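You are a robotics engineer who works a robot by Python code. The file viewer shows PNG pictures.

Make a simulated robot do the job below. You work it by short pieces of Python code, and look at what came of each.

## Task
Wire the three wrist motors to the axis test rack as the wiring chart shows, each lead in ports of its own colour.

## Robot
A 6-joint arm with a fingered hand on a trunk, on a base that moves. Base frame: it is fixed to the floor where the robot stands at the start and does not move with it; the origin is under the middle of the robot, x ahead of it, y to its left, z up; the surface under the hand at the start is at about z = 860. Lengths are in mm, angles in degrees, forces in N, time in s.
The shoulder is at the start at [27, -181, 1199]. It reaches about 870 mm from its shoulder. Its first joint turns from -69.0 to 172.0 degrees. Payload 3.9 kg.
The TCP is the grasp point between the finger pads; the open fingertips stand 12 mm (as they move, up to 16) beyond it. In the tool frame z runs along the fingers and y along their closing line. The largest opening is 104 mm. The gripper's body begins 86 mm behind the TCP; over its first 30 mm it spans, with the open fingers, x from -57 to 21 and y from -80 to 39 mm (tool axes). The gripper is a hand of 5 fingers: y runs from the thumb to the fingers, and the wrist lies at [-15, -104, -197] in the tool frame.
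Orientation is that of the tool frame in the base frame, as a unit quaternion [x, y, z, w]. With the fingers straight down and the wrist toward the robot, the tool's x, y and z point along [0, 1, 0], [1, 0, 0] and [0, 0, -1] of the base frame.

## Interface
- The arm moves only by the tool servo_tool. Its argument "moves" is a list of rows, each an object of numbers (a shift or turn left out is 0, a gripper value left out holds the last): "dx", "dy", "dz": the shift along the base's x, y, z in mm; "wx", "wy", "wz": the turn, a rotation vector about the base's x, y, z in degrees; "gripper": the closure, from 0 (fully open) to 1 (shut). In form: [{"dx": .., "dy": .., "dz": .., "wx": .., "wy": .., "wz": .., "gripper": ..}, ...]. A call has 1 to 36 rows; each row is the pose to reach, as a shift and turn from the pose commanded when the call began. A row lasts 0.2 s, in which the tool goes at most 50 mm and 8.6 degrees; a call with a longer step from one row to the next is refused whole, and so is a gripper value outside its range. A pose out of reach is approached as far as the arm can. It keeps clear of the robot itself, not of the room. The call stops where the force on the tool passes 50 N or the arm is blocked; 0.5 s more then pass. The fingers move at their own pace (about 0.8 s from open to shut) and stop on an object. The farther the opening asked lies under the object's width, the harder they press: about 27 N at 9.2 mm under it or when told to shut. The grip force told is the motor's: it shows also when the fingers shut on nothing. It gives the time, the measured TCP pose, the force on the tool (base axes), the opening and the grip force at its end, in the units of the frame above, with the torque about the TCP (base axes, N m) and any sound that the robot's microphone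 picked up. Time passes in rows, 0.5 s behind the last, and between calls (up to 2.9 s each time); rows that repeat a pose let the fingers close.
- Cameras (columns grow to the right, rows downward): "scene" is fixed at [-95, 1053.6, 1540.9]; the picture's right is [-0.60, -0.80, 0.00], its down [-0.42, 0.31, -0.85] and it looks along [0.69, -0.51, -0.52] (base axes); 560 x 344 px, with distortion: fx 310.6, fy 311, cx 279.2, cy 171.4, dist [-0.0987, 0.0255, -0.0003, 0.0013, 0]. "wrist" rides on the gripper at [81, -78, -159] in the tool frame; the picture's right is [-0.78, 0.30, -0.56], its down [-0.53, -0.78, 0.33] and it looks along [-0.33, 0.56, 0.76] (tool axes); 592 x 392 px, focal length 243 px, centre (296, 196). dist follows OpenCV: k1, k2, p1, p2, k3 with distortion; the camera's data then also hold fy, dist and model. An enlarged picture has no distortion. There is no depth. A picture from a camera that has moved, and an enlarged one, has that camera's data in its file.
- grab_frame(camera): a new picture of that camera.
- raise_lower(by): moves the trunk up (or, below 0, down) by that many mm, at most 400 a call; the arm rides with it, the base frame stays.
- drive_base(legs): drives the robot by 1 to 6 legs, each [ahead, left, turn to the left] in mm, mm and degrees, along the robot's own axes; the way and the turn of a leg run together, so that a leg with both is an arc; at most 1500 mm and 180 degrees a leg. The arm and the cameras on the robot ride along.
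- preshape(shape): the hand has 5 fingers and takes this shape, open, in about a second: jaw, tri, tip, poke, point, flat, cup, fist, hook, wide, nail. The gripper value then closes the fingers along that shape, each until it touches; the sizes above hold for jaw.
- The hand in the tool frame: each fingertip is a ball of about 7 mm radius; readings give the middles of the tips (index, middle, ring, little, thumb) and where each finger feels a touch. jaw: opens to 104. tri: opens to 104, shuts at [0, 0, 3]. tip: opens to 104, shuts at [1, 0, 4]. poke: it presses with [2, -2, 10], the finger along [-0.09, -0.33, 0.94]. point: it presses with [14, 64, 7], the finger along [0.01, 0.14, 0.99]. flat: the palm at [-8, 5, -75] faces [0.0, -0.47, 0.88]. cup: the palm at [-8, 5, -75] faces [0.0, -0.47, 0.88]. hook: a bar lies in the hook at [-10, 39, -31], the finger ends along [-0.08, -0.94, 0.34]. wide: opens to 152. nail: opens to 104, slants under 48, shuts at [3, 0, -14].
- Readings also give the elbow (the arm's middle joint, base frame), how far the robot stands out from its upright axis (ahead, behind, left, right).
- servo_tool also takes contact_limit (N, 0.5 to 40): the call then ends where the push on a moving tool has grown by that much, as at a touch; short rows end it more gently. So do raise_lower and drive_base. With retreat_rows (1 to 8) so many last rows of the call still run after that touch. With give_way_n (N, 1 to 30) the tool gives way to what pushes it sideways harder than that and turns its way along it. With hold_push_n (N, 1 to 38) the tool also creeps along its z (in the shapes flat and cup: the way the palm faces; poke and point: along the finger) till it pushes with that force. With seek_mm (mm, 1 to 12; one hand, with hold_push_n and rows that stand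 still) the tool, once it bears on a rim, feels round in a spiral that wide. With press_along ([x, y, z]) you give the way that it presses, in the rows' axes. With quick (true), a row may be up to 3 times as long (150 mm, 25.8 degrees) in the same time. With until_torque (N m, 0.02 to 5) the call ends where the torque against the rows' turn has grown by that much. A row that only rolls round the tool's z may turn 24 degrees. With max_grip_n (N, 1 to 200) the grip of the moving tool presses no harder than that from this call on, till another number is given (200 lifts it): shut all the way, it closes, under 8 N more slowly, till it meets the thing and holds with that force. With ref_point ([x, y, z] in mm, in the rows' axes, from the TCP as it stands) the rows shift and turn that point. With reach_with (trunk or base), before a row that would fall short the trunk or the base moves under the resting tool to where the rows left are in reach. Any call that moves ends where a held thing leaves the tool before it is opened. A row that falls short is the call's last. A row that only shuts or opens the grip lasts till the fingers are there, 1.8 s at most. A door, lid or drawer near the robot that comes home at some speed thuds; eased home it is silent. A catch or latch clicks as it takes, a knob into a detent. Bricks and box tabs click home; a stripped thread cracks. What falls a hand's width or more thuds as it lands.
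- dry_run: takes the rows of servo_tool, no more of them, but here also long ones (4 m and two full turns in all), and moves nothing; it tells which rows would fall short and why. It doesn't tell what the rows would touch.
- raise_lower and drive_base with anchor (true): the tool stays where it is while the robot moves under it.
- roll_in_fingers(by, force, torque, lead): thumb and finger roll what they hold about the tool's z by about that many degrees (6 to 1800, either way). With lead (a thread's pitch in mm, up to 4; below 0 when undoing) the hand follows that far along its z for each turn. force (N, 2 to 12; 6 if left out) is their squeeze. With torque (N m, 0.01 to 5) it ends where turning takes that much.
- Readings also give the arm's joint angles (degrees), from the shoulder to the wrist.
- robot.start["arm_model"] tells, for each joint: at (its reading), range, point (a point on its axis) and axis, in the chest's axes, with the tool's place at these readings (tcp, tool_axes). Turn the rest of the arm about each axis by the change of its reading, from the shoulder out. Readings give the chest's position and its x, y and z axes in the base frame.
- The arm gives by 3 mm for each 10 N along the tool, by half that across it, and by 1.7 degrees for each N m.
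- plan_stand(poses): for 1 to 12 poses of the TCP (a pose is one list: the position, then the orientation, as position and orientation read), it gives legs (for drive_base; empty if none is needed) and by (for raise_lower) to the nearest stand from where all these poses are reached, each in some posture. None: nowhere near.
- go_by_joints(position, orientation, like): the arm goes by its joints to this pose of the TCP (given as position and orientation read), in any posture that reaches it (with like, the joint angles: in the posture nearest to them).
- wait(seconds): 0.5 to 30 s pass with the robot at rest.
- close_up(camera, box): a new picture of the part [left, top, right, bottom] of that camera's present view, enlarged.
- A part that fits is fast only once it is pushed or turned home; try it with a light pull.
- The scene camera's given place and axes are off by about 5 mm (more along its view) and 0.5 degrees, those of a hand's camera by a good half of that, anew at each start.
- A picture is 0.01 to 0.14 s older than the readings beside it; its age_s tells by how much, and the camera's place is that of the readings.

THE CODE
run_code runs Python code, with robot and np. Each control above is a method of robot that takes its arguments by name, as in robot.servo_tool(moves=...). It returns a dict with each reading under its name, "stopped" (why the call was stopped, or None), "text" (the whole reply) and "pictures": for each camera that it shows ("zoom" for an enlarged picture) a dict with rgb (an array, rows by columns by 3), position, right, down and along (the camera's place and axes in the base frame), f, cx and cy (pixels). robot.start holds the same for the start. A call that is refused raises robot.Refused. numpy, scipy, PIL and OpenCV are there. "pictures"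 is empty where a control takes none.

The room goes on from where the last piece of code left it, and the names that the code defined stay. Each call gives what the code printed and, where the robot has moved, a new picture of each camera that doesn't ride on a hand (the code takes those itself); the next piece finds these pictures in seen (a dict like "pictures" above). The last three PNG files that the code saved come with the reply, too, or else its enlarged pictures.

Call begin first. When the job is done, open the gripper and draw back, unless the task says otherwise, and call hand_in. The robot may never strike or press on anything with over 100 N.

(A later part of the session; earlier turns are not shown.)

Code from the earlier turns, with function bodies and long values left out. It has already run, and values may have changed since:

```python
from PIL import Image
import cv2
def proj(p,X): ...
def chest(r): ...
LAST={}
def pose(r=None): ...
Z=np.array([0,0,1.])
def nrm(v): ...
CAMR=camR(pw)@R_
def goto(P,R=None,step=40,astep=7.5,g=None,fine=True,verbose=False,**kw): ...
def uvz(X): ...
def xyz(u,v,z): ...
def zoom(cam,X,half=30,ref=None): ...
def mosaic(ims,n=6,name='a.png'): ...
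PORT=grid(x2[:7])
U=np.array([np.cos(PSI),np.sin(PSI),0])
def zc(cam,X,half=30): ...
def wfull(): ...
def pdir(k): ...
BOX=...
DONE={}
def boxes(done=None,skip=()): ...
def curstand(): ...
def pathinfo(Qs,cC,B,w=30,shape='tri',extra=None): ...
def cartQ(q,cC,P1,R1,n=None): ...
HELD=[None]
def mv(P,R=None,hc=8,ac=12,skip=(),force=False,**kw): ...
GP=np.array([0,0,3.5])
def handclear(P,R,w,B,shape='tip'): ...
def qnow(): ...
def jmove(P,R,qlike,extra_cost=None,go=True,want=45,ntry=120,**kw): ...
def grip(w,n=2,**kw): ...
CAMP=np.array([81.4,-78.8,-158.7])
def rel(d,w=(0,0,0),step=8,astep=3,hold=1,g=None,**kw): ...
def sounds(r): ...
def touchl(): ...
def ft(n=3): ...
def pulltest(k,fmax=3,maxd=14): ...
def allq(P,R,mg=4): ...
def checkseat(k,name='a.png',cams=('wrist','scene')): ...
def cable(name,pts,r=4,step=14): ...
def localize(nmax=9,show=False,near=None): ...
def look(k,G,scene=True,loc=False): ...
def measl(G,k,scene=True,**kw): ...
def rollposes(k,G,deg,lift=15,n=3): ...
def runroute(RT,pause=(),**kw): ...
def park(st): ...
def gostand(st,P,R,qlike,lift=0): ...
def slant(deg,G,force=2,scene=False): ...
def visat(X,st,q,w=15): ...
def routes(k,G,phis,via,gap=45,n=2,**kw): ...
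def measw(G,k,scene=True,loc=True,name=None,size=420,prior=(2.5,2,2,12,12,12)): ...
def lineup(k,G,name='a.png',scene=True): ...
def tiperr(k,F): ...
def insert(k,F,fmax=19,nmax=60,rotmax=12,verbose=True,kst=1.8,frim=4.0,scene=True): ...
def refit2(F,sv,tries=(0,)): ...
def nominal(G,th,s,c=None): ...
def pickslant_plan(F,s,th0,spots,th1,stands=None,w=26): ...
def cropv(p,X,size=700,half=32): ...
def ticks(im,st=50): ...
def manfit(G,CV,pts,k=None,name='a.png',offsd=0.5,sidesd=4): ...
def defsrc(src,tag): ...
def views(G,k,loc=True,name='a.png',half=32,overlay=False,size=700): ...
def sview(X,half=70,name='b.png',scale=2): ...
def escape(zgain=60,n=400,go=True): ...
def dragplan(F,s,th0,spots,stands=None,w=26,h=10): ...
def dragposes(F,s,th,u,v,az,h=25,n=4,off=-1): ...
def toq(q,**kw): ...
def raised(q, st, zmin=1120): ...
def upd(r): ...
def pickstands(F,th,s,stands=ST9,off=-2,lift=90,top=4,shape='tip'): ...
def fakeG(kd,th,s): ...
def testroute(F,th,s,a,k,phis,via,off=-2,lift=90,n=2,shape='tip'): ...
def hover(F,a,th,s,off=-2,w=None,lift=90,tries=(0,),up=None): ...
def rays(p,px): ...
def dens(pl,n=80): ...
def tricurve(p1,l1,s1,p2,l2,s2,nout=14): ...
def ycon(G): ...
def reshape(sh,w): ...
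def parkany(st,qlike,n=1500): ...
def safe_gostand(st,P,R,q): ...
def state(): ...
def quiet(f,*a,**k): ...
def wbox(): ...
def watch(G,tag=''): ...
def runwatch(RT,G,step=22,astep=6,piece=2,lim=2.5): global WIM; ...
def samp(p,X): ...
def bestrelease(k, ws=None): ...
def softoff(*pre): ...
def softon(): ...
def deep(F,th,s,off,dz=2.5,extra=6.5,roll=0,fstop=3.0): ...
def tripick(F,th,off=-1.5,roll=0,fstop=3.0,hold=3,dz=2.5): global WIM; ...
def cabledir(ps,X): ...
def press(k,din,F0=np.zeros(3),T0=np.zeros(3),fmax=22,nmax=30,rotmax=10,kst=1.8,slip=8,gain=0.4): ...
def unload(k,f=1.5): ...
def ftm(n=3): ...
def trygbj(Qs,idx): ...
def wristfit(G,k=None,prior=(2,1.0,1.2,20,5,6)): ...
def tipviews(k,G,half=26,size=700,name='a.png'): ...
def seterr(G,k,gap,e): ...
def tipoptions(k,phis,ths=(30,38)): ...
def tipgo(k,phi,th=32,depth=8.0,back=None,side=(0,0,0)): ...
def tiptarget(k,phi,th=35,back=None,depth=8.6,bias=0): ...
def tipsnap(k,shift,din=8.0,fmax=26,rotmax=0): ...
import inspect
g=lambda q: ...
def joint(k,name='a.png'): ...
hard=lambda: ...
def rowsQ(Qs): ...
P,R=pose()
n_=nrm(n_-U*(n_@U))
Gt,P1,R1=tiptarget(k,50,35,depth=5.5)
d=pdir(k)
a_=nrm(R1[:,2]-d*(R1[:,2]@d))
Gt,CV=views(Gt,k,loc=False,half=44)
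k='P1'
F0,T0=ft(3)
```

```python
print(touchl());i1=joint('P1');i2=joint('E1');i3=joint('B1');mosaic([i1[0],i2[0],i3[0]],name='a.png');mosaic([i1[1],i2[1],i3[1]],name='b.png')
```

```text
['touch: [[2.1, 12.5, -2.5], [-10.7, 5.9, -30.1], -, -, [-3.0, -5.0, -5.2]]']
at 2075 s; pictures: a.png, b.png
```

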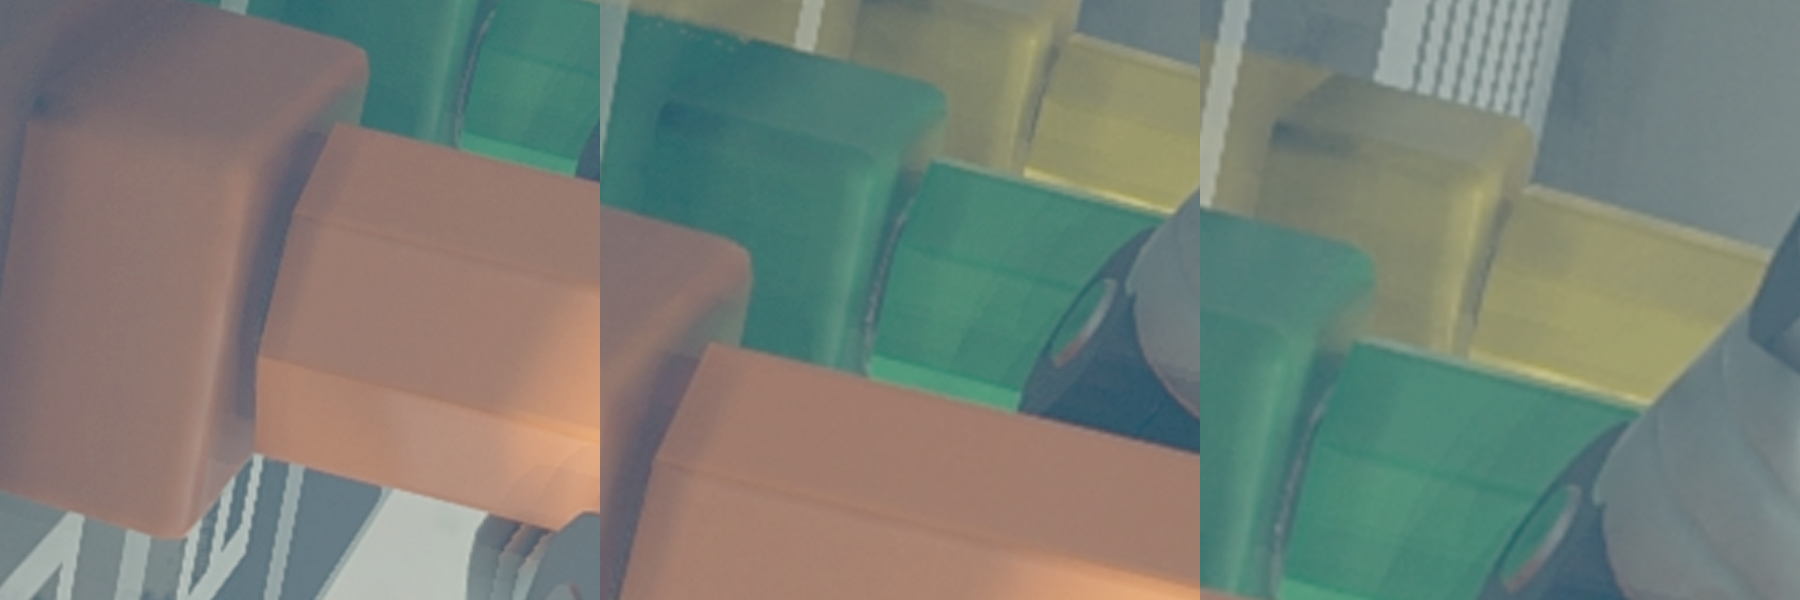

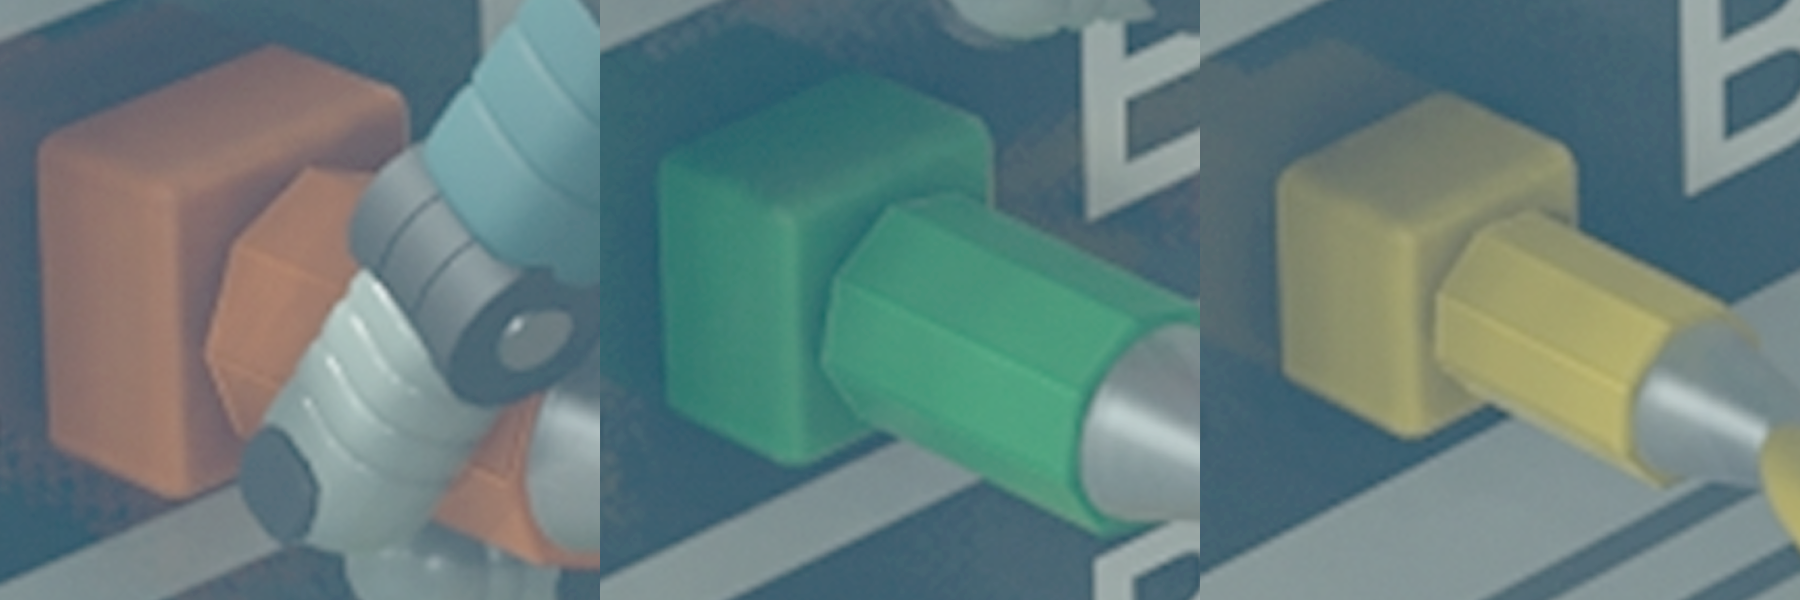

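```python
k='P1';d=pdir(k)
for i in range(3): r=rel(-d*2,hold=2);print(uvz(r['mean force']))
grip(26,2,max_grip_n=200);grip(38,2);print(uvz(LAST['mean force']),touchl())
Gt,P1,R1=tiptarget(k,50,35,depth=11.5+3);goto(P1,R1,step=4);upd(robot.wait(seconds=0.5));print(uvz(LAST['mean force']))
Gt,CV=views(Gt,k,loc=False,half=44)
print(GP)
```

```text
[-6.5  2.7 -6.3]
[-1.5  2.6 -5.9]
[ 2.7  3.2 -6.1]
[-1.  -1.7  1.9] ['touch: [-, [-11.3, 6.3, -23.6], -, -, -]']
[-0.1  0.1 -0.2]
  view 0 {'top': [621.0, 428.0], 'base': [511.0, 397.0], 'tip': [144.0, 290.0]} port [252. 312.]
  view 1 {'top': [548.0, 432.0], 'base': [468.0, 399.0], 'tip': [197.0, 286.0]} port [282. 318.]
  predicted gap -14.5 err [-0.   1.1  0.3]
[0.  0.  3.5]
at 2082 s; pictures: scene, a.png, b.png
```

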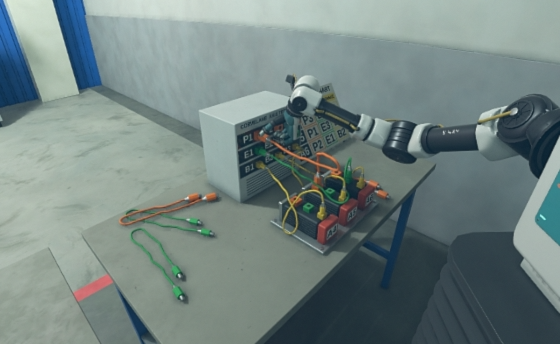

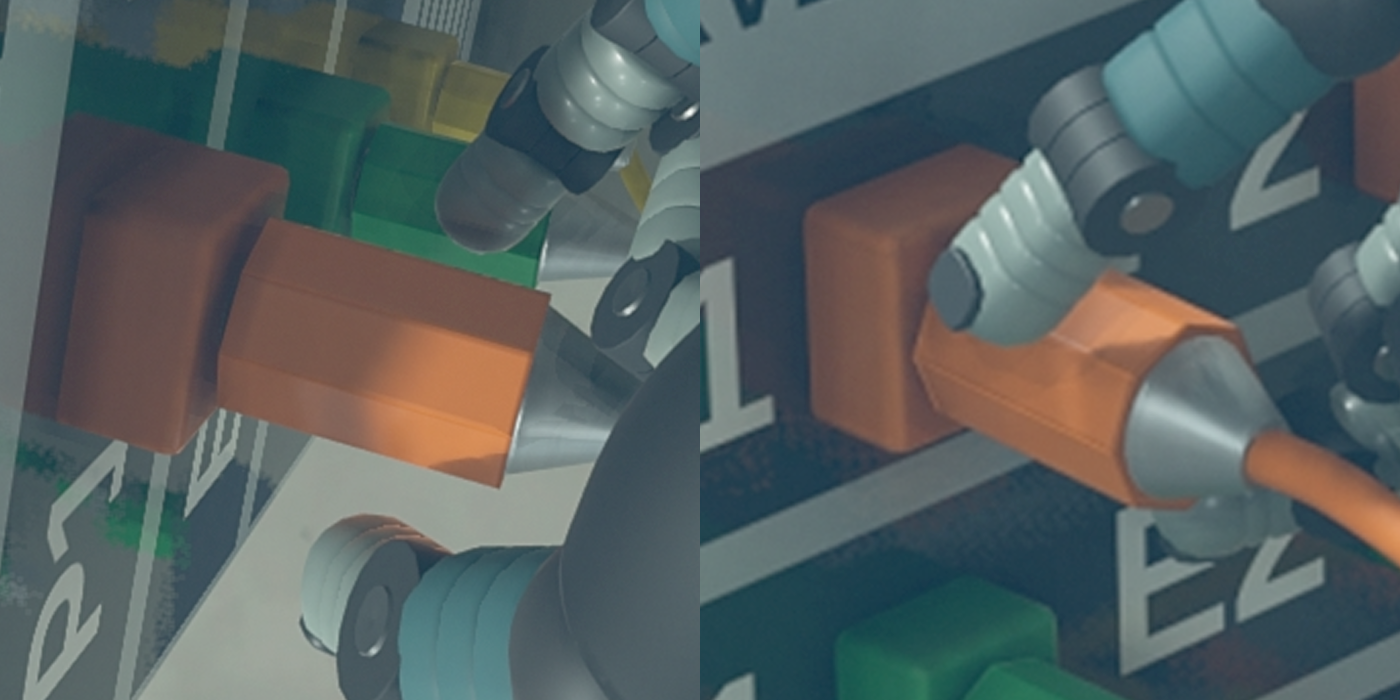

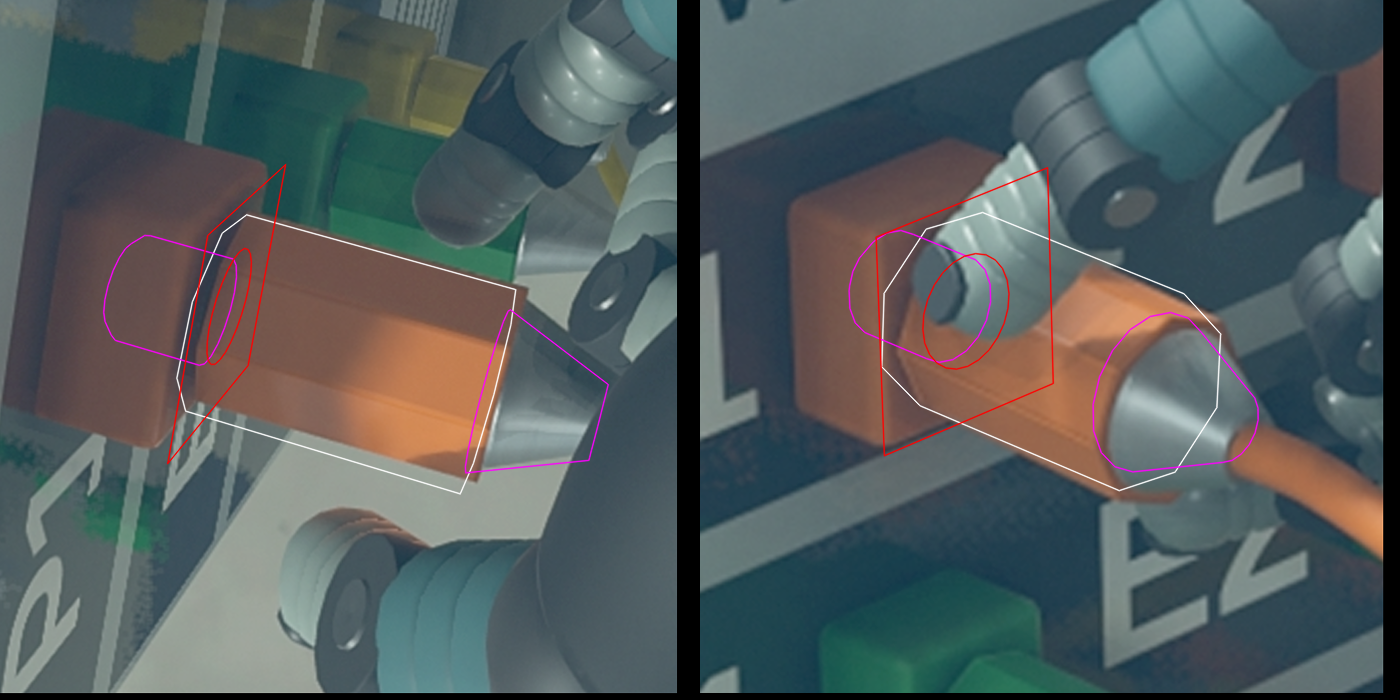

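```python
defsrc('''
def press3(k,F0=np.zeros(3),T0=np.zeros(3),fmax=22,nmax=30,kst=1.4,slip=11,gain=0.5,wm=0.9,step=1.2,stop_snap=False,ga=0.0,nhi=4,n=3,ymax=12):
    d=pdir(k);Fm,M,Fe,snd=fm(k,F0,T0);p0=pose()[0];R=pose()[1];y=nrm(R[:,1]-d*(R[:,1]@d));a=np.cross(d,y);a*=np.sign(a@R[:,2])
    T00=np.array(LAST['fingertips']);hi=0;snap=False;depth=0;ys=0;as_=0
    for i in range(nmax):
        fa=-Fm@d;cy=(wm*Fe+(1-wm)*Fm)@y;ca=(wm*Fe+(1-wm)*Fm)@a
        s=step if fa<fmax-2.5 else (0.4 if fa<fmax else -0.3)
        if abs(cy)>1.8: s=min(s,0.5)
        if abs(cy)>3.5: s=min(s,0)
        my=np.clip(cy*gain*(abs(cy)>0.4),-1.2,1.2);my=np.clip(ys+my,-ymax,ymax)-ys;ma=np.clip(as_+np.clip(ca*ga,-0.5,0.5),-2,2)-as_;ys+=my;as_+=ma
        r=rel(d*s+y*my+a*ma,step=3,astep=3,hold=2);depth+=s;st=r['stopped']
        if st: print('  stopped',st);break
        Fm,M,Fe,snd=fm(k,F0,T0,n=n,r=r);fa=-Fm@d;T=np.array(LAST['fingertips'])
        print('  %4.1f (%4.1f) Fax %4.1f Fy %4.1f Fa %4.1f | Fe y %4.1f a %4.1f | y %4.1f gf %.0f w %.1f x %s %s'%(depth,depth-fa/kst,fa,Fm@y,Fm@a,Fe@y,Fe@a,ys,LAST['grasp_force'],LAST['grip_width'],T[[0,4],0],snd or ''))
        if snd:
            snap=snap or any('snap' in x or 'click' in x for x in snd)
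            if stop_snap or not snap: break
            fmax=min(fmax,14);hi=0
        if abs((T[4,0]-T[0,0])-(T00[4,0]-T00[0,0]))>slip: print('  fingers slipping');break
        if abs(Fm@a)>6: print('  side load');break
        hi+=(fa>fmax-2.5)
        if hi>=nhi or depth-fa/kst>14: break
    return snap
def pinch():
    F0,T0=ft(3);upd(robot.servo_tool(moves=[{'gripper':1}]*4,max_grip_n=200));upd(robot.wait(seconds=1));print(state(),uvz(LAST['mean force']-F0),touchl());return F0,T0
def unl(k,f=1.2):
    d=pdir(k);R=pose()[1];y=nrm(R[:,1]-d*(R[:,1]@d))
    for i in range(14):
        Fm=np.array(LAST.get('mean force',LAST['force']));fa=-Fm@d;fy=Fm@y
        if abs(fa)<f and abs(fy)<f: break
        rel(-d*np.clip(fa*0.4,-1.5,2.5)+y*np.clip(fy*0.5,-2,2),hold=2)
    print('  unloaded',uvz(LAST['mean force']),state())
def sref(k,h=34): return cropv(zc('scene',PORT[k]-pdir(k)*20,18),PORT[k]-pdir(k)*20,600,h)['rgb']
''','p3')
k='P1';s0=sref(k);rel(a_*0.8,hold=1);F0,T0=pinch();press3(k,F0,T0,fmax=13);i1=joint(k)
unl(k);ok=pulltest(k,3);unl(k);grip(28,2);grip(38,2);s1=sref(k);i2=joint(k)
mosaic([s0,s1,i2[0]],name='a.png')
```

```text
gf 27.0 w 14.9 I [-0.2 15.1  3.5] M [ -8.4  -2.4 -59.2] T [ -0.7 -17.4   2.7] [-0.5  0.1  0.2] ['touch: [[1.3, 12.0, 3.2], -, -, -, [0.5, -12.9, 2.0]]']
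   1.2 (-0.6) Fax  2.5 Fy -0.0 Fa -0.1 | Fe y -1.6 a -0.7 | y  0.0 gf 27 w 14.9 x [-0.2 -0.7] 
   2.4 (-0.6) Fax  4.1 Fy  0.7 Fa -0.7 | Fe y -1.5 a -0.9 | y -0.7 gf 27 w 15.0 x [-0.2 -0.5] 
   3.6 (-1.2) Fax  6.8 Fy  0.9 Fa -0.5 | Fe y -1.9 a -0.8 | y -1.3 gf 27 w 15.0 x [-0.2 -0.5] 
   4.8 (-2.0) Fax  9.5 Fy  1.9 Fa -0.3 | Fe y -1.6 a -0.7 | y -2.2 gf 26 w 15.1 x [-0.2 -0.8] 
   6.0 (-1.4) Fax 10.3 Fy  1.9 Fa  0.2 | Fe y -1.7 a -0.1 | y -2.8 gf 27 w 15.2 x [-0.2  0.4] 
   7.2 (-1.0) Fax 11.5 Fy  3.1 Fa -0.1 | Fe y  0.8 a -0.5 | y -3.5 gf 27 w 15.1 x [-0.2  0.4] 
   7.6 (-1.7) Fax 13.0 Fy  2.7 Fa  0.7 | Fe y -0.0 a  0.5 | y -3.0 gf 27 w 15.1 x [-0.2  0.4] 
   7.3 (-1.9) Fax 12.9 Fy  2.6 Fa  0.7 | Fe y -0.2 a  0.2 | y -3.0 gf 26 w 15.1 x [-0.2  0.4] 
   7.7 (-1.6) Fax 13.0 Fy  2.7 Fa  0.6 | Fe y -0.1 a -0.0 | y -3.0 gf 27 w 15.1 x [-0.2  0.4] 
  unloaded [ 0.1 -1.3 -0.3] gf 26.8 w 15.1 I [-0.2 15.1  3.5] M [ -8.4  -2.4 -59.2] T [  2.3 -16.7   2.2]
  pull: cmd 1.0 moved [ 0.1  1.1 -0.4] F [ 4.5 -1.  -0.4]
  unloaded [-0.3 -0.8 -0.2] gf 26.8 w 15.2 I [-0.2 15.1  3.5] M [ -8.4  -2.4 -59.2] T [  0.9 -16.4   1.9]
at 2113 s; pictures: scene, a.png
```

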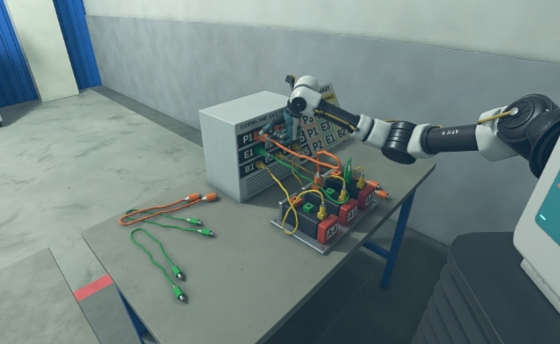

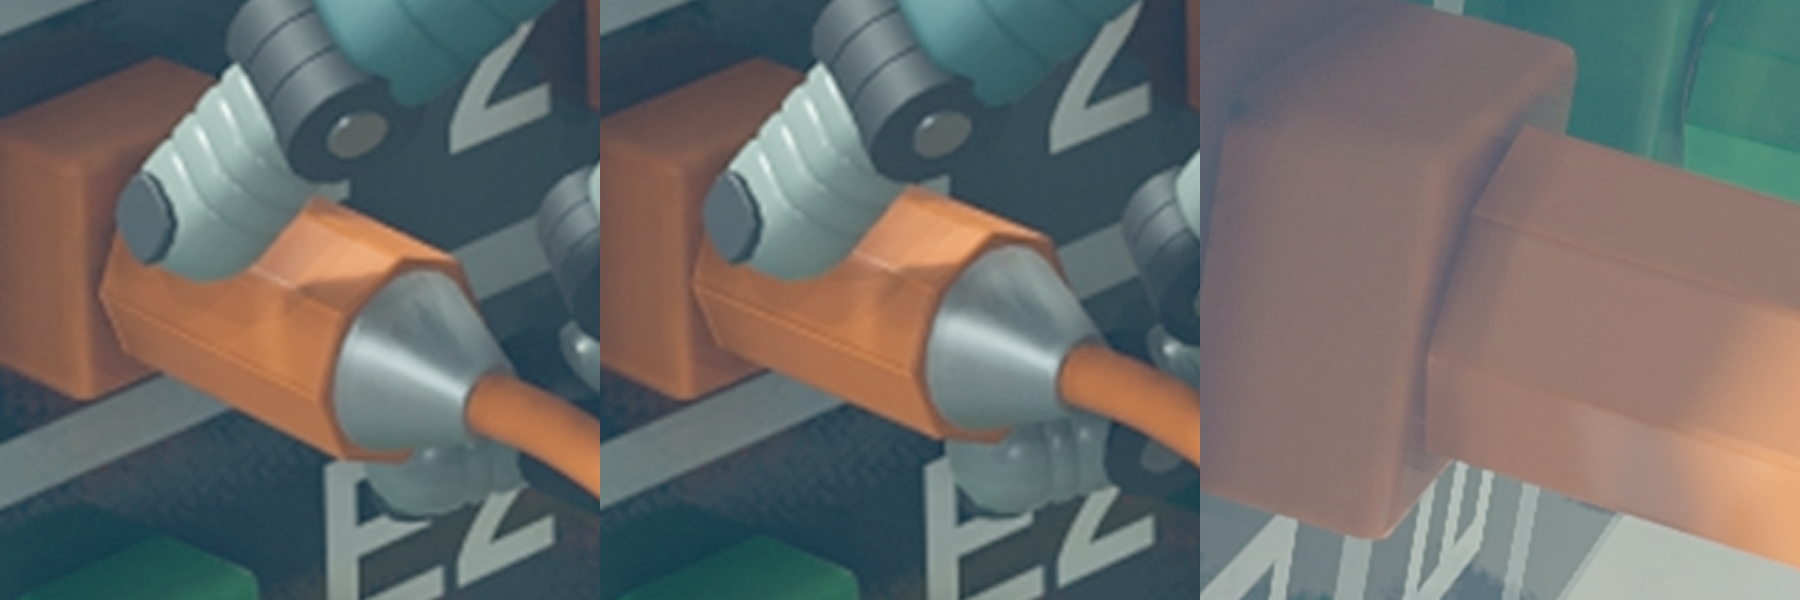

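```python
DONE['P1']=1
r=rel(-a_*25-U*8,step=6,contact_limit=4);print(r['stopped']);r=rel(-a_*25-U*15,step=10,contact_limit=4);print(r['stopped'])
B=boxes(skip=('E1',)+tuple(n for n in BOX if n[0]=='C'))
for phi in (55,65,75,90):
    Gt,P1,R1=tiptarget('E1',phi,35,depth=12);Q=cartQ(qnow(),chest(LAST),P1,R1)
    I=None if Q is None else pathinfo(Q,chest(LAST),B)
    print(phi,handclear(P1,R1,33,B,'tip'),None if I is None else (I['arm'].min().round(),I['mg'].min().round(),I['sv'].min().round(2),Q[-1].round()))
_=sview(xyz(660,330,1030),60,'a.png',2)
```

```text
None
None
55 (-10.9, 'plugP1', 11) (np.float64(61.0), np.float64(20.0), np.float64(0.12), array([ 26.,  52.,  70.,  44., -73., 142.]))
65 (-9.7, 'plugP1', 11) (np.float64(66.0), np.float64(20.0), np.float64(0.12), array([ 23.,  56.,  69.,  58., -66., 142.]))
75 (-2.7, 'plugP1', 11) (np.float64(74.0), np.float64(20.0), np.float64(0.12), array([ 20.,  59.,  66.,  72., -59., 139.]))
90 (3.3, 'plugP1', 10) (np.float64(82.0), np.float64(19.0), np.float64(0.12), array([ 20.,  60.,  58.,  94., -54., 127.]))
at 2116 s; pictures: scene, a.png
```

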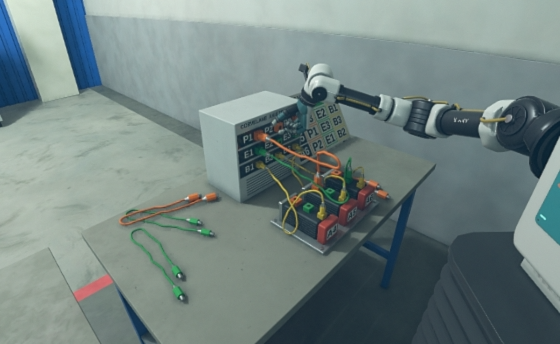

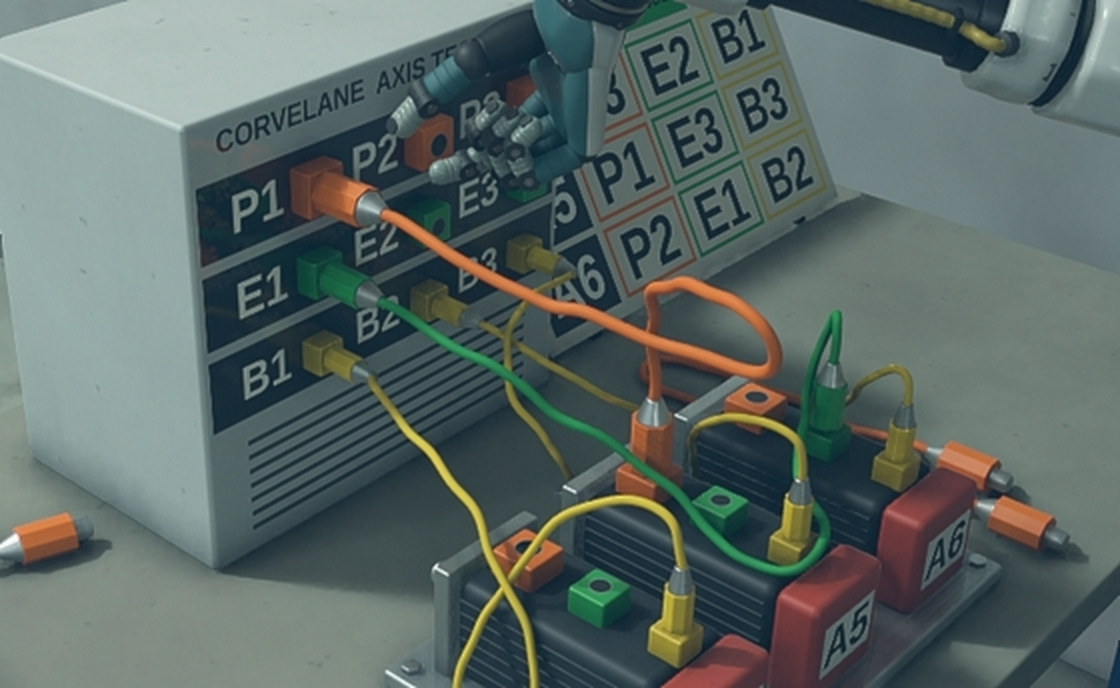

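```python
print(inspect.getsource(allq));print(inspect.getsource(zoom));print(CAMP,CAMR)
cable('A5P',[(608,302,1005),(608,302,1060),(570,280,1075),(530,290,1070),(545,330,1060),(620,350,1065),(690,365,1075),(755,377,1100)],r=14)
softon()
P,R=pose();print(uvz(P+R@CAMP))
wfull('a.png')
```

```text
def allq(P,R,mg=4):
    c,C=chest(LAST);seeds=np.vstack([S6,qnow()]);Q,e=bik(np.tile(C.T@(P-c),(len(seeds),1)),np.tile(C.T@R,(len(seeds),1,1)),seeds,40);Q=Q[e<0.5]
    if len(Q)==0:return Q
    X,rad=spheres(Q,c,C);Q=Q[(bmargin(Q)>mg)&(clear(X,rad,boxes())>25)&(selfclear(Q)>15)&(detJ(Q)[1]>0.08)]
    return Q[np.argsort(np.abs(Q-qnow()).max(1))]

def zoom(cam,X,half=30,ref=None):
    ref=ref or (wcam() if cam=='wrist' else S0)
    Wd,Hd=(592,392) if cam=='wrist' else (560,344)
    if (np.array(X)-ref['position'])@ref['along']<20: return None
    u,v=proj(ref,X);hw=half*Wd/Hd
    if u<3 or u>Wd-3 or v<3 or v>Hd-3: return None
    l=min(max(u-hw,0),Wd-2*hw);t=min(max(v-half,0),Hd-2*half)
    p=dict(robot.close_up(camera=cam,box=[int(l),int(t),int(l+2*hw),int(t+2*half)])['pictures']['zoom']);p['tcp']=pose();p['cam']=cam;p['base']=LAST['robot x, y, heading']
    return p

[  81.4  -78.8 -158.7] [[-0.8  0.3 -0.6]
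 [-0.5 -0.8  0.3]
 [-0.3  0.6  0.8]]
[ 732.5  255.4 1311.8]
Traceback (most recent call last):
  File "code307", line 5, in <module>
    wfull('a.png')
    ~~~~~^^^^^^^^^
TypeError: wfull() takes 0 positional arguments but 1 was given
at 2116 s; pictures: none, as the robot has not moved
```

```python
defsrc('''
def camplan(Cs,Xs,n=400,hmin=35,seed=0,top=25,near=True):
    # camera at one of Cs, all points Xs in the free part of the picture
    rs=np.random.RandomState(seed);B=boxes();Xs=np.array(Xs);Xm=Xs.mean(0);c=[];P0,R0_=pose()
    for i in range(n):
        C=Cs[rs.randint(len(Cs))];px=(rs.uniform(90,260),rs.uniform(90,310));dt=CAMR.T@nrm([(px[0]-296)/243,(px[1]-196)/243,1]);dw=nrm(Xm-C)
        Ra=Rot.align_vectors([dw],[dt])[0].as_matrix();R=rv(dw,rs.uniform(-180,180))@Ra;P=C-R@CAMP
        Y=(Xs-C)@R@CAMR.T;pp=Y[:,:2]/Y[:,2:]*243+[296,196]
        if (Y[:,2]<30).any() or (pp<25).any() or (pp[:,0]>290).any() or (pp[:,1]>367).any(): continue
        h=handclear(P,R,LAST['grip_width'],B,shp())[0]
        if h<hmin: continue
        c.append((np.degrees(Rot.from_matrix(R@R0_.T).magnitude())*near+np.linalg.norm(P-P0)/10*near-min(h,60)/3,P,R,h))
    c.sort(key=lambda x:x[0]);out=[]
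    for sc,P,R,h in c[:top]:
        Q=allq(P,R,8)
        if len(Q): out.append((np.abs(Q[0]-qnow()).max()+200*(detJ(Q[:1])[0][0]*detJ(qnow()[None])[0][0]<0)-min(h,60)/3,P,R,Q[0],h))
    out.sort(key=lambda x:x[0]);print('cam cands',len(c),len(out),[(round(o[0]),uvz(o[1]+o[2]@CAMP).round().tolist(),round(o[4])) for o in out[:3]]);return out
def camgo(Cs,Xs,**kw):
    o=camplan(Cs,Xs,**kw)
    if not o: raise RuntimeError('no camera pose')
    jmove(*o[0][1:4]);upd(robot.wait(seconds=0.5))
def gaps(ks,name='a.png',half=17,size=400):
    ims=[]
    for k in ks:
        p=zc('wrist',PORT[k],33)
        if p is None: print(k,'not seen');continue
        v=p['position']-PORT[k];q=cropv(p,PORT[k],size,half);im=(255*(q['rgb']/255.)**0.8).astype('uint8').copy()
        cv2.putText(im,'%s %.0fdeg'%(k,np.degrees(np.arcsin(-nrm(v)@pdir(k)))),(5,20),0,0.6,(255,255,255),2);cv2.line(im,(10,size-10),(10+int(size/(2*half)*2),size-10),(255,255,255),3);ims.append(im)
    mosaic(ims,name=name);return ims
''','cam')
Cs=[xyz(806,v,z) for v in (180,220,260) for z in (1230,1260,1290)]
camgo(Cs,[PORT[k] for k in ('P1','E1','B1','B2')],n=1500)
_=gaps(['P1','E1','B1','B2','B3'])
```

```text
cam cands 131 0 []
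Traceback (most recent call last):
  File "code308", line 32, in <module>
    camgo(Cs,[PORT[k] for k in ('P1','E1','B1','B2')],n=1500)
    ~~~~~^^^^^^^^^^^^^^^^^^^^^^^^^^^^^^^^^^^^^^^^^^^^^^^^^^^^
RuntimeError: no camera pose
at 2116 s; pictures: none, as the robot has not moved
```

```python
print(curstand())
Cs=[xyz(804,v,z) for v in (200,260,320,450,520) for z in (1210,1250,1290)]
o=camplan(Cs,[PORT[k] for k in ('E1','B1','B2')],n=1500,top=150)
```

```text
(np.float64(-40.05656495570576), np.float64(498.0847032422792), np.float64(42.29130625796307), 1339.8)
cam cands 137 5 [(34, [804.0, 200.0, 1290.0], 36), (51, [804.0, 320.0, 1250.0], 35), (53, [804.0, 260.0, 1250.0], 53)]
at 2116 s; pictures: none, as the robot has not moved
```

```python
jmove(*o[0][1:4]);upd(robot.wait(seconds=0.5))
_=gaps(['P1','E1','B1','B2','B3'])
```

```text
path n 17 bad 0 hand 28 arm 105 self 197 sv 0.08 uvz [ 714.  283. 1120.] [ 764.  339. 1145.] q [ 56.  56.  42.  42. -97. 106.]
at 2120 s; pictures: scene, a.png
```

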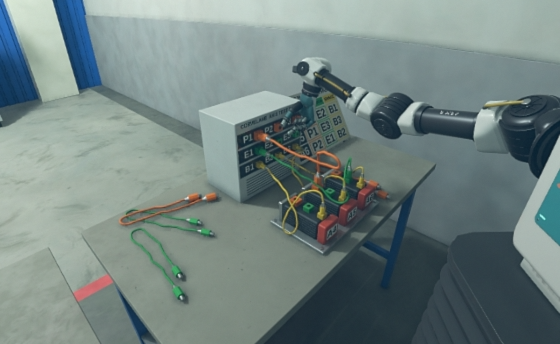

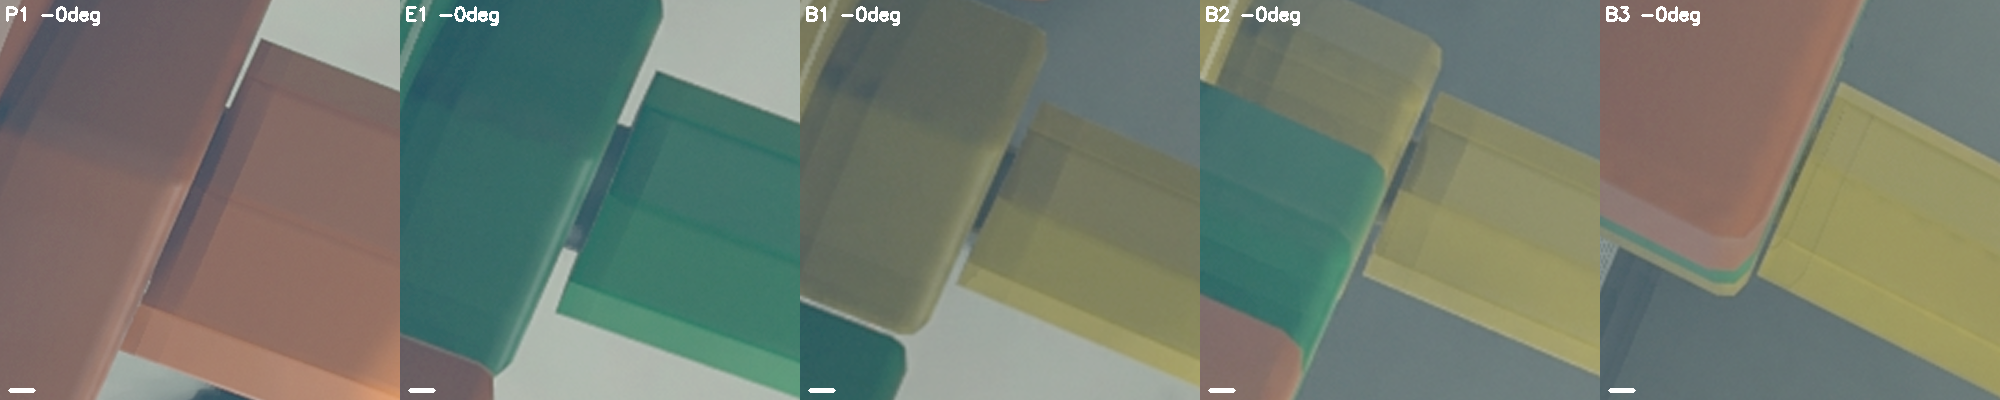

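```python
def cabpts():
    o={}
    for k,b in BOX.items():
        if k[0]=='C': o.setdefault(k[1:].rsplit('_',1)[0],[]).append((int(k.rsplit('_',1)[1]),(np.array(b[0])+b[1])/2))
    return {k:np.array([x for i,x in sorted(v,key=lambda t:t[0])]) for k,v in o.items()}
def overlay(p,sc=2):
    im=cv2.resize(np.asarray(p['rgb']),None,fx=sc,fy=sc,interpolation=cv2.INTER_CUBIC);im=(255*(im/255.)**0.8).astype('uint8')
    for k,X in cabpts().items():
        for x in X:
            W_=xyz(*x)
            if (W_-p['position'])@p['along']>20: cv2.circle(im,tuple((proj(p,W_)*sc).astype(int)),3,(255,0,255),-1)
    return im
ps=zc('scene',xyz(660,320,1010),62);pw=wfull()
Image.fromarray(overlay(ps)).save('a.png');Image.fromarray(overlay(pw)).save('b.png')
```

```text
at 2120 s; pictures: a.png, b.png
```

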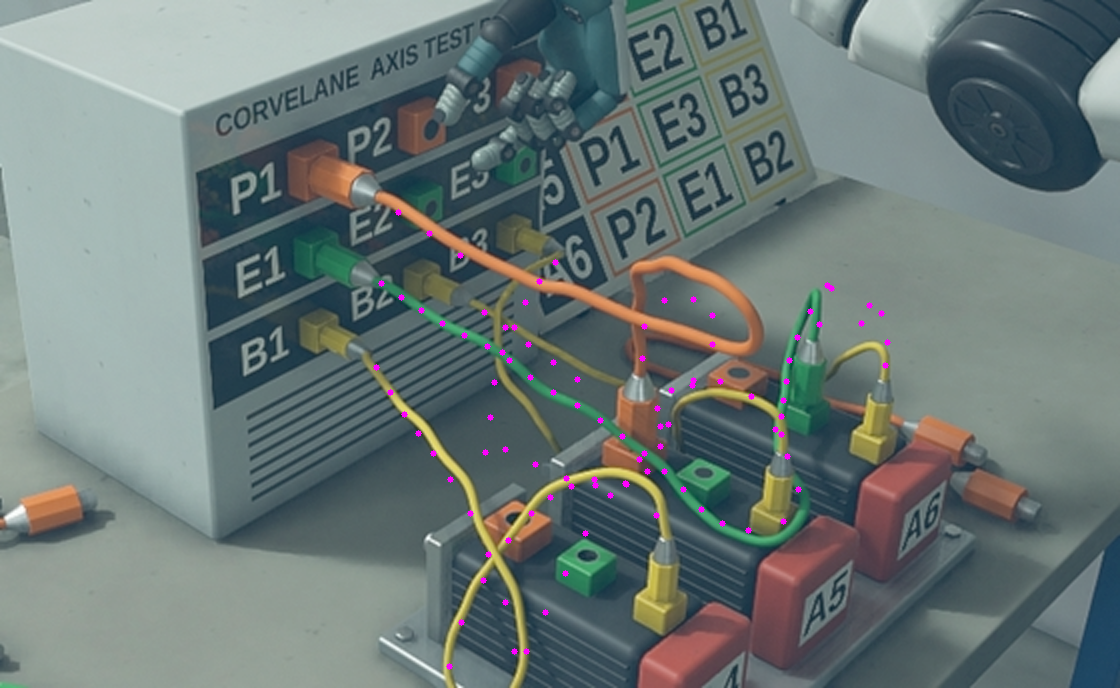

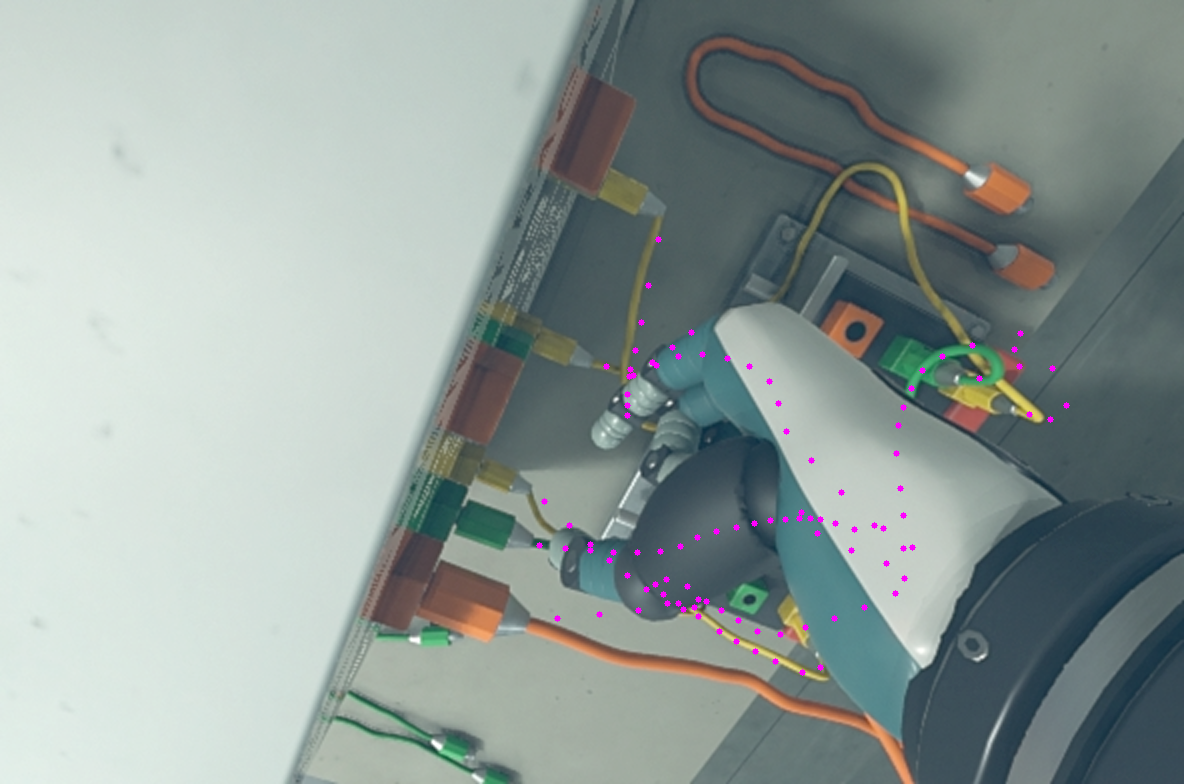

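```python
cable('A5P',[(608,302,1005),(608,302,1060),(570,330,1080),(530,400,1080),(560,440,1075),(620,430,1075),(690,405,1080),(755,377,1100)],r=20)
Xs=[xyz(790,380,1100),xyz(790,170,980),xyz(500,180,1000),xyz(500,460,1050),xyz(580,470,880)]
Cs=[xyz(u,v,z) for u in (520,600,680) for v in (150,250,350,450) for z in (1350,1420,1480)]
o=camplan(Cs,Xs,n=4000,top=150)
```

```text
cam cands 159 54 [(150, [520.0, 350.0, 1420.0], 132), (151, [520.0, 350.0, 1480.0], 203), (158, [520.0, 250.0, 1420.0], 160)]
at 2120 s; pictures: none, as the robot has not moved
```

```python
P,R=pose();C=P+R@CAMP;OV=[]
mv(P+Z*60,R,hc=10)
for c in ((500,330,1400),(520,130,1380)):
    try:
        mv(xyz(*c)-R@CAMP,R);upd(robot.wait(seconds=0.5));OV.append(wfull());print(qnow())
    except RuntimeError as e: print(c,e)
ps=zc('scene',xyz(660,320,1000),70)
mosaic([overlay(p,1.6) for p in OV],name='a.png')
```

```text
(500, 330, 1400) no straight path
(520, 130, 1380) no straight path
Traceback (most recent call last):
  File "code313", line 8, in <module>
    mosaic([overlay(p,1.6) for p in OV],name='a.png')
    ~~~~~~^^^^^^^^^^^^^^^^^^^^^^^^^^^^^^^^^^^^^^^^^^^
  File "code12", line 38, in mosaic
    h=max(i.shape[0] for i in ims);w=max(i.shape[1] for i in ims);rows=(len(ims)+n-1)//n
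ValueError: max() iterable argument is empty
at 2121 s; pictures: scene, 2817_zoom.png
```

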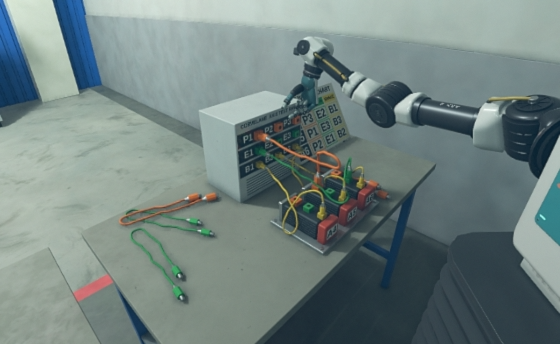

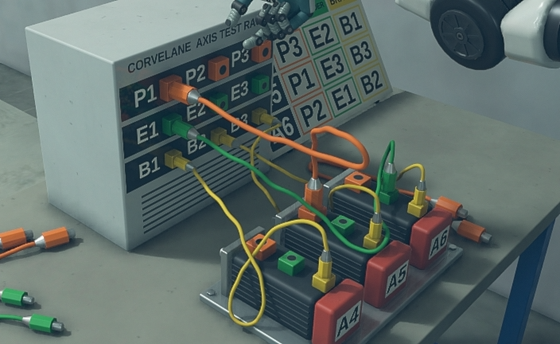

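```python
o=camplan(Cs,Xs,n=4000,top=160)
for x in o[:6]: print(x[3].round(),uvz(x[1]).round())
jmove(*o[0][1:4]);upd(robot.wait(seconds=0.5));OV=[wfull()]
pz=zc('wrist',xyz(650,320,1000),120);OV.append(pz)
ps=zc('scene',xyz(660,320,1000),70)
Image.fromarray(overlay(pz)).save('a.png');Image.fromarray(overlay(ps)).save('b.png')
```

```text
cam cands 159 56 [(157, [520.0, 350.0, 1420.0], 132), (157, [520.0, 350.0, 1480.0], 203), (166, [520.0, 250.0, 1480.0], 220)]
[-19. 127.  79. -49.  72.  67.] [ 605.  413. 1256.]
[-16. 129.  66. -49.  73.  86.] [ 652.  377. 1339.]
[  4. 115.  73. -62.  81.  61.] [ 635.  337. 1349.]
[  0. 115.  66. -57.  82.  71.] [ 641.  320. 1344.]
[-19. 129.  68. -39.  84.  75.] [ 598.  401. 1309.]
[ 21.  99.  56. -72.  85. 127.] [ 646.  260. 1332.]
path n 45 bad 0 hand 46 arm 114 self 182 sv 0.01 uvz [ 605.  176. 1182.] [ 854.  426. 1370.] q [-19. 127.  79. -49.  72.  67.]
stop: None | pos [780.8, 419.1, 1335.4] F [0.3, 0.2, -0.2] T [0.02, 0.0, -0.01] w 38.7 gf 0.0 q [6.9, 84.4, 0.0, 60.9, -35.3, 9.9, 59.9]
Traceback (most recent call last):
  File "code314", line 3, in <module>
    jmove(*o[0][1:4]);upd(robot.wait(seconds=0.5));OV=[wfull()]
    ~~~~~^^^^^^^^^^^^
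  File "code25", line 93, in jmove
    runQ(Qs,**kw);goto(P,R)
    ~~~~^^^^^^^^^
RuntimeError: path ended early
at 2132 s; pictures: scene
```

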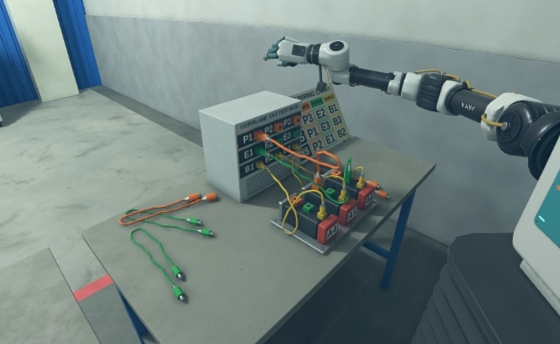

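```python
defsrc('''
_jm=jmove
def jmove(P,R,qlike,go=True,**kw):
    if not go: return _jm(P,R,qlike,go=False,**kw)
    for t in range(5):
        try: return _jm(P,R,qlike,**kw)
        except (RuntimeError,robot.Refused) as e:
            if not any(x in str(e) for x in ('ended early','no way there','off posture')) or LAST['stopped'] or t==4: raise
            kw2={a:b for a,b in kw.items() if a in('extra_cost','want','ntry')};Qs,I=_jm(P,R,qlike,go=False,**kw2);j=1
            while j<len(Qs)-1 and (I['sv'][j]<0.09 or j<5 or (I['det'][j]*I['det'][-1]<0)) and j<16: j+=1
            Q2=[Qs[0]]
            for a,b in zip(Qs[:j],Qs[1:j+1]): Q2+=[(a+b)/2,b]
            rows,I2=rowsQ(Q2)
            if min(I2['hand'].min(),I2['arm'].min())<30: raise
            r=upd(robot.servo_tool(moves=rows+rows[-1:]));print('  stepped',r['stopped'],qnow().round(),Qs[j].round())
            if r['stopped']: raise
''','jm')
jmove(*o[0][1:4]);upd(robot.wait(seconds=0.5));OV=[wfull()]
pz=zc('wrist',xyz(650,320,1000),120);OV.append(pz)
ps=zc('scene',xyz(660,320,1000),70)
Image.fromarray(overlay(pz)).save('a.png');Image.fromarray(overlay(ps)).save('b.png')
```

```text
path n 14 bad 0 hand 132 arm 193 self 198 sv 0.00 uvz [ 605.  274. 1256.] [ 841.  421. 1345.] q [-18. 127.  78. -49.  73.  67.]
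stop: None | pos [779.3, 422.8, 1334.8] F [0.7, 0.5, 0.7] T [-0.01, 0.01, 0.02] w 38.7 gf 0.0 q [6.3, 85.1, 0.0, 61.0, -35.1, 11.0, 59.8]
path n 14 bad 0 hand 132 arm 196 self 198 sv 0.01 uvz [ 605.  277. 1256.] [ 839.  421. 1344.] q [-18. 127.  78. -49.  73.  67.]
  stepped None [ 40.  74.  64. -92.  62.  75.] [ -3. 101.  68. -40.  35.  62.]
path n 13 bad 0 hand 132 arm 196 self 199 sv 0.02 uvz [ 605.  336. 1256.] [ 769.  413. 1331.] q [-18. 127.  79. -49.  72.  67.]
path n 12 bad 0 hand 132 arm 225 self 199 sv 0.01 uvz [ 605.  339. 1256.] [ 755.  413. 1325.] q [-18. 127.  79. -49.  72.  67.]
  stepped None [  44.   78.   71. -103.   91.   73.] [ 10. 101.  72. -70.  66.  71.]
path n 14 bad 0 hand 132 arm 220 self 199 sv 0.01 uvz [ 605.  313. 1256.] [ 693.  413. 1311.] q [-19. 127.  79. -49.  72.  67.]
path n 13 bad 0 hand 132 arm 244 self 199 sv 0.00 uvz [ 605.  314. 1256.] [ 684.  413. 1308.] q [-18. 127.  79. -49.  72.  67.]
  stepped None [ 14. 101.  75. -78.  82.  70.] [ 14. 101.  75. -77.  82.  70.]
path n 8 bad 0 hand 132 arm 278 self 198 sv 0.11 uvz [ 605.  318. 1256.] [ 650.  413. 1300.] q [-19. 127.  79. -49.  72.  67.]
at 2146 s; pictures: scene, a.png, b.png
```

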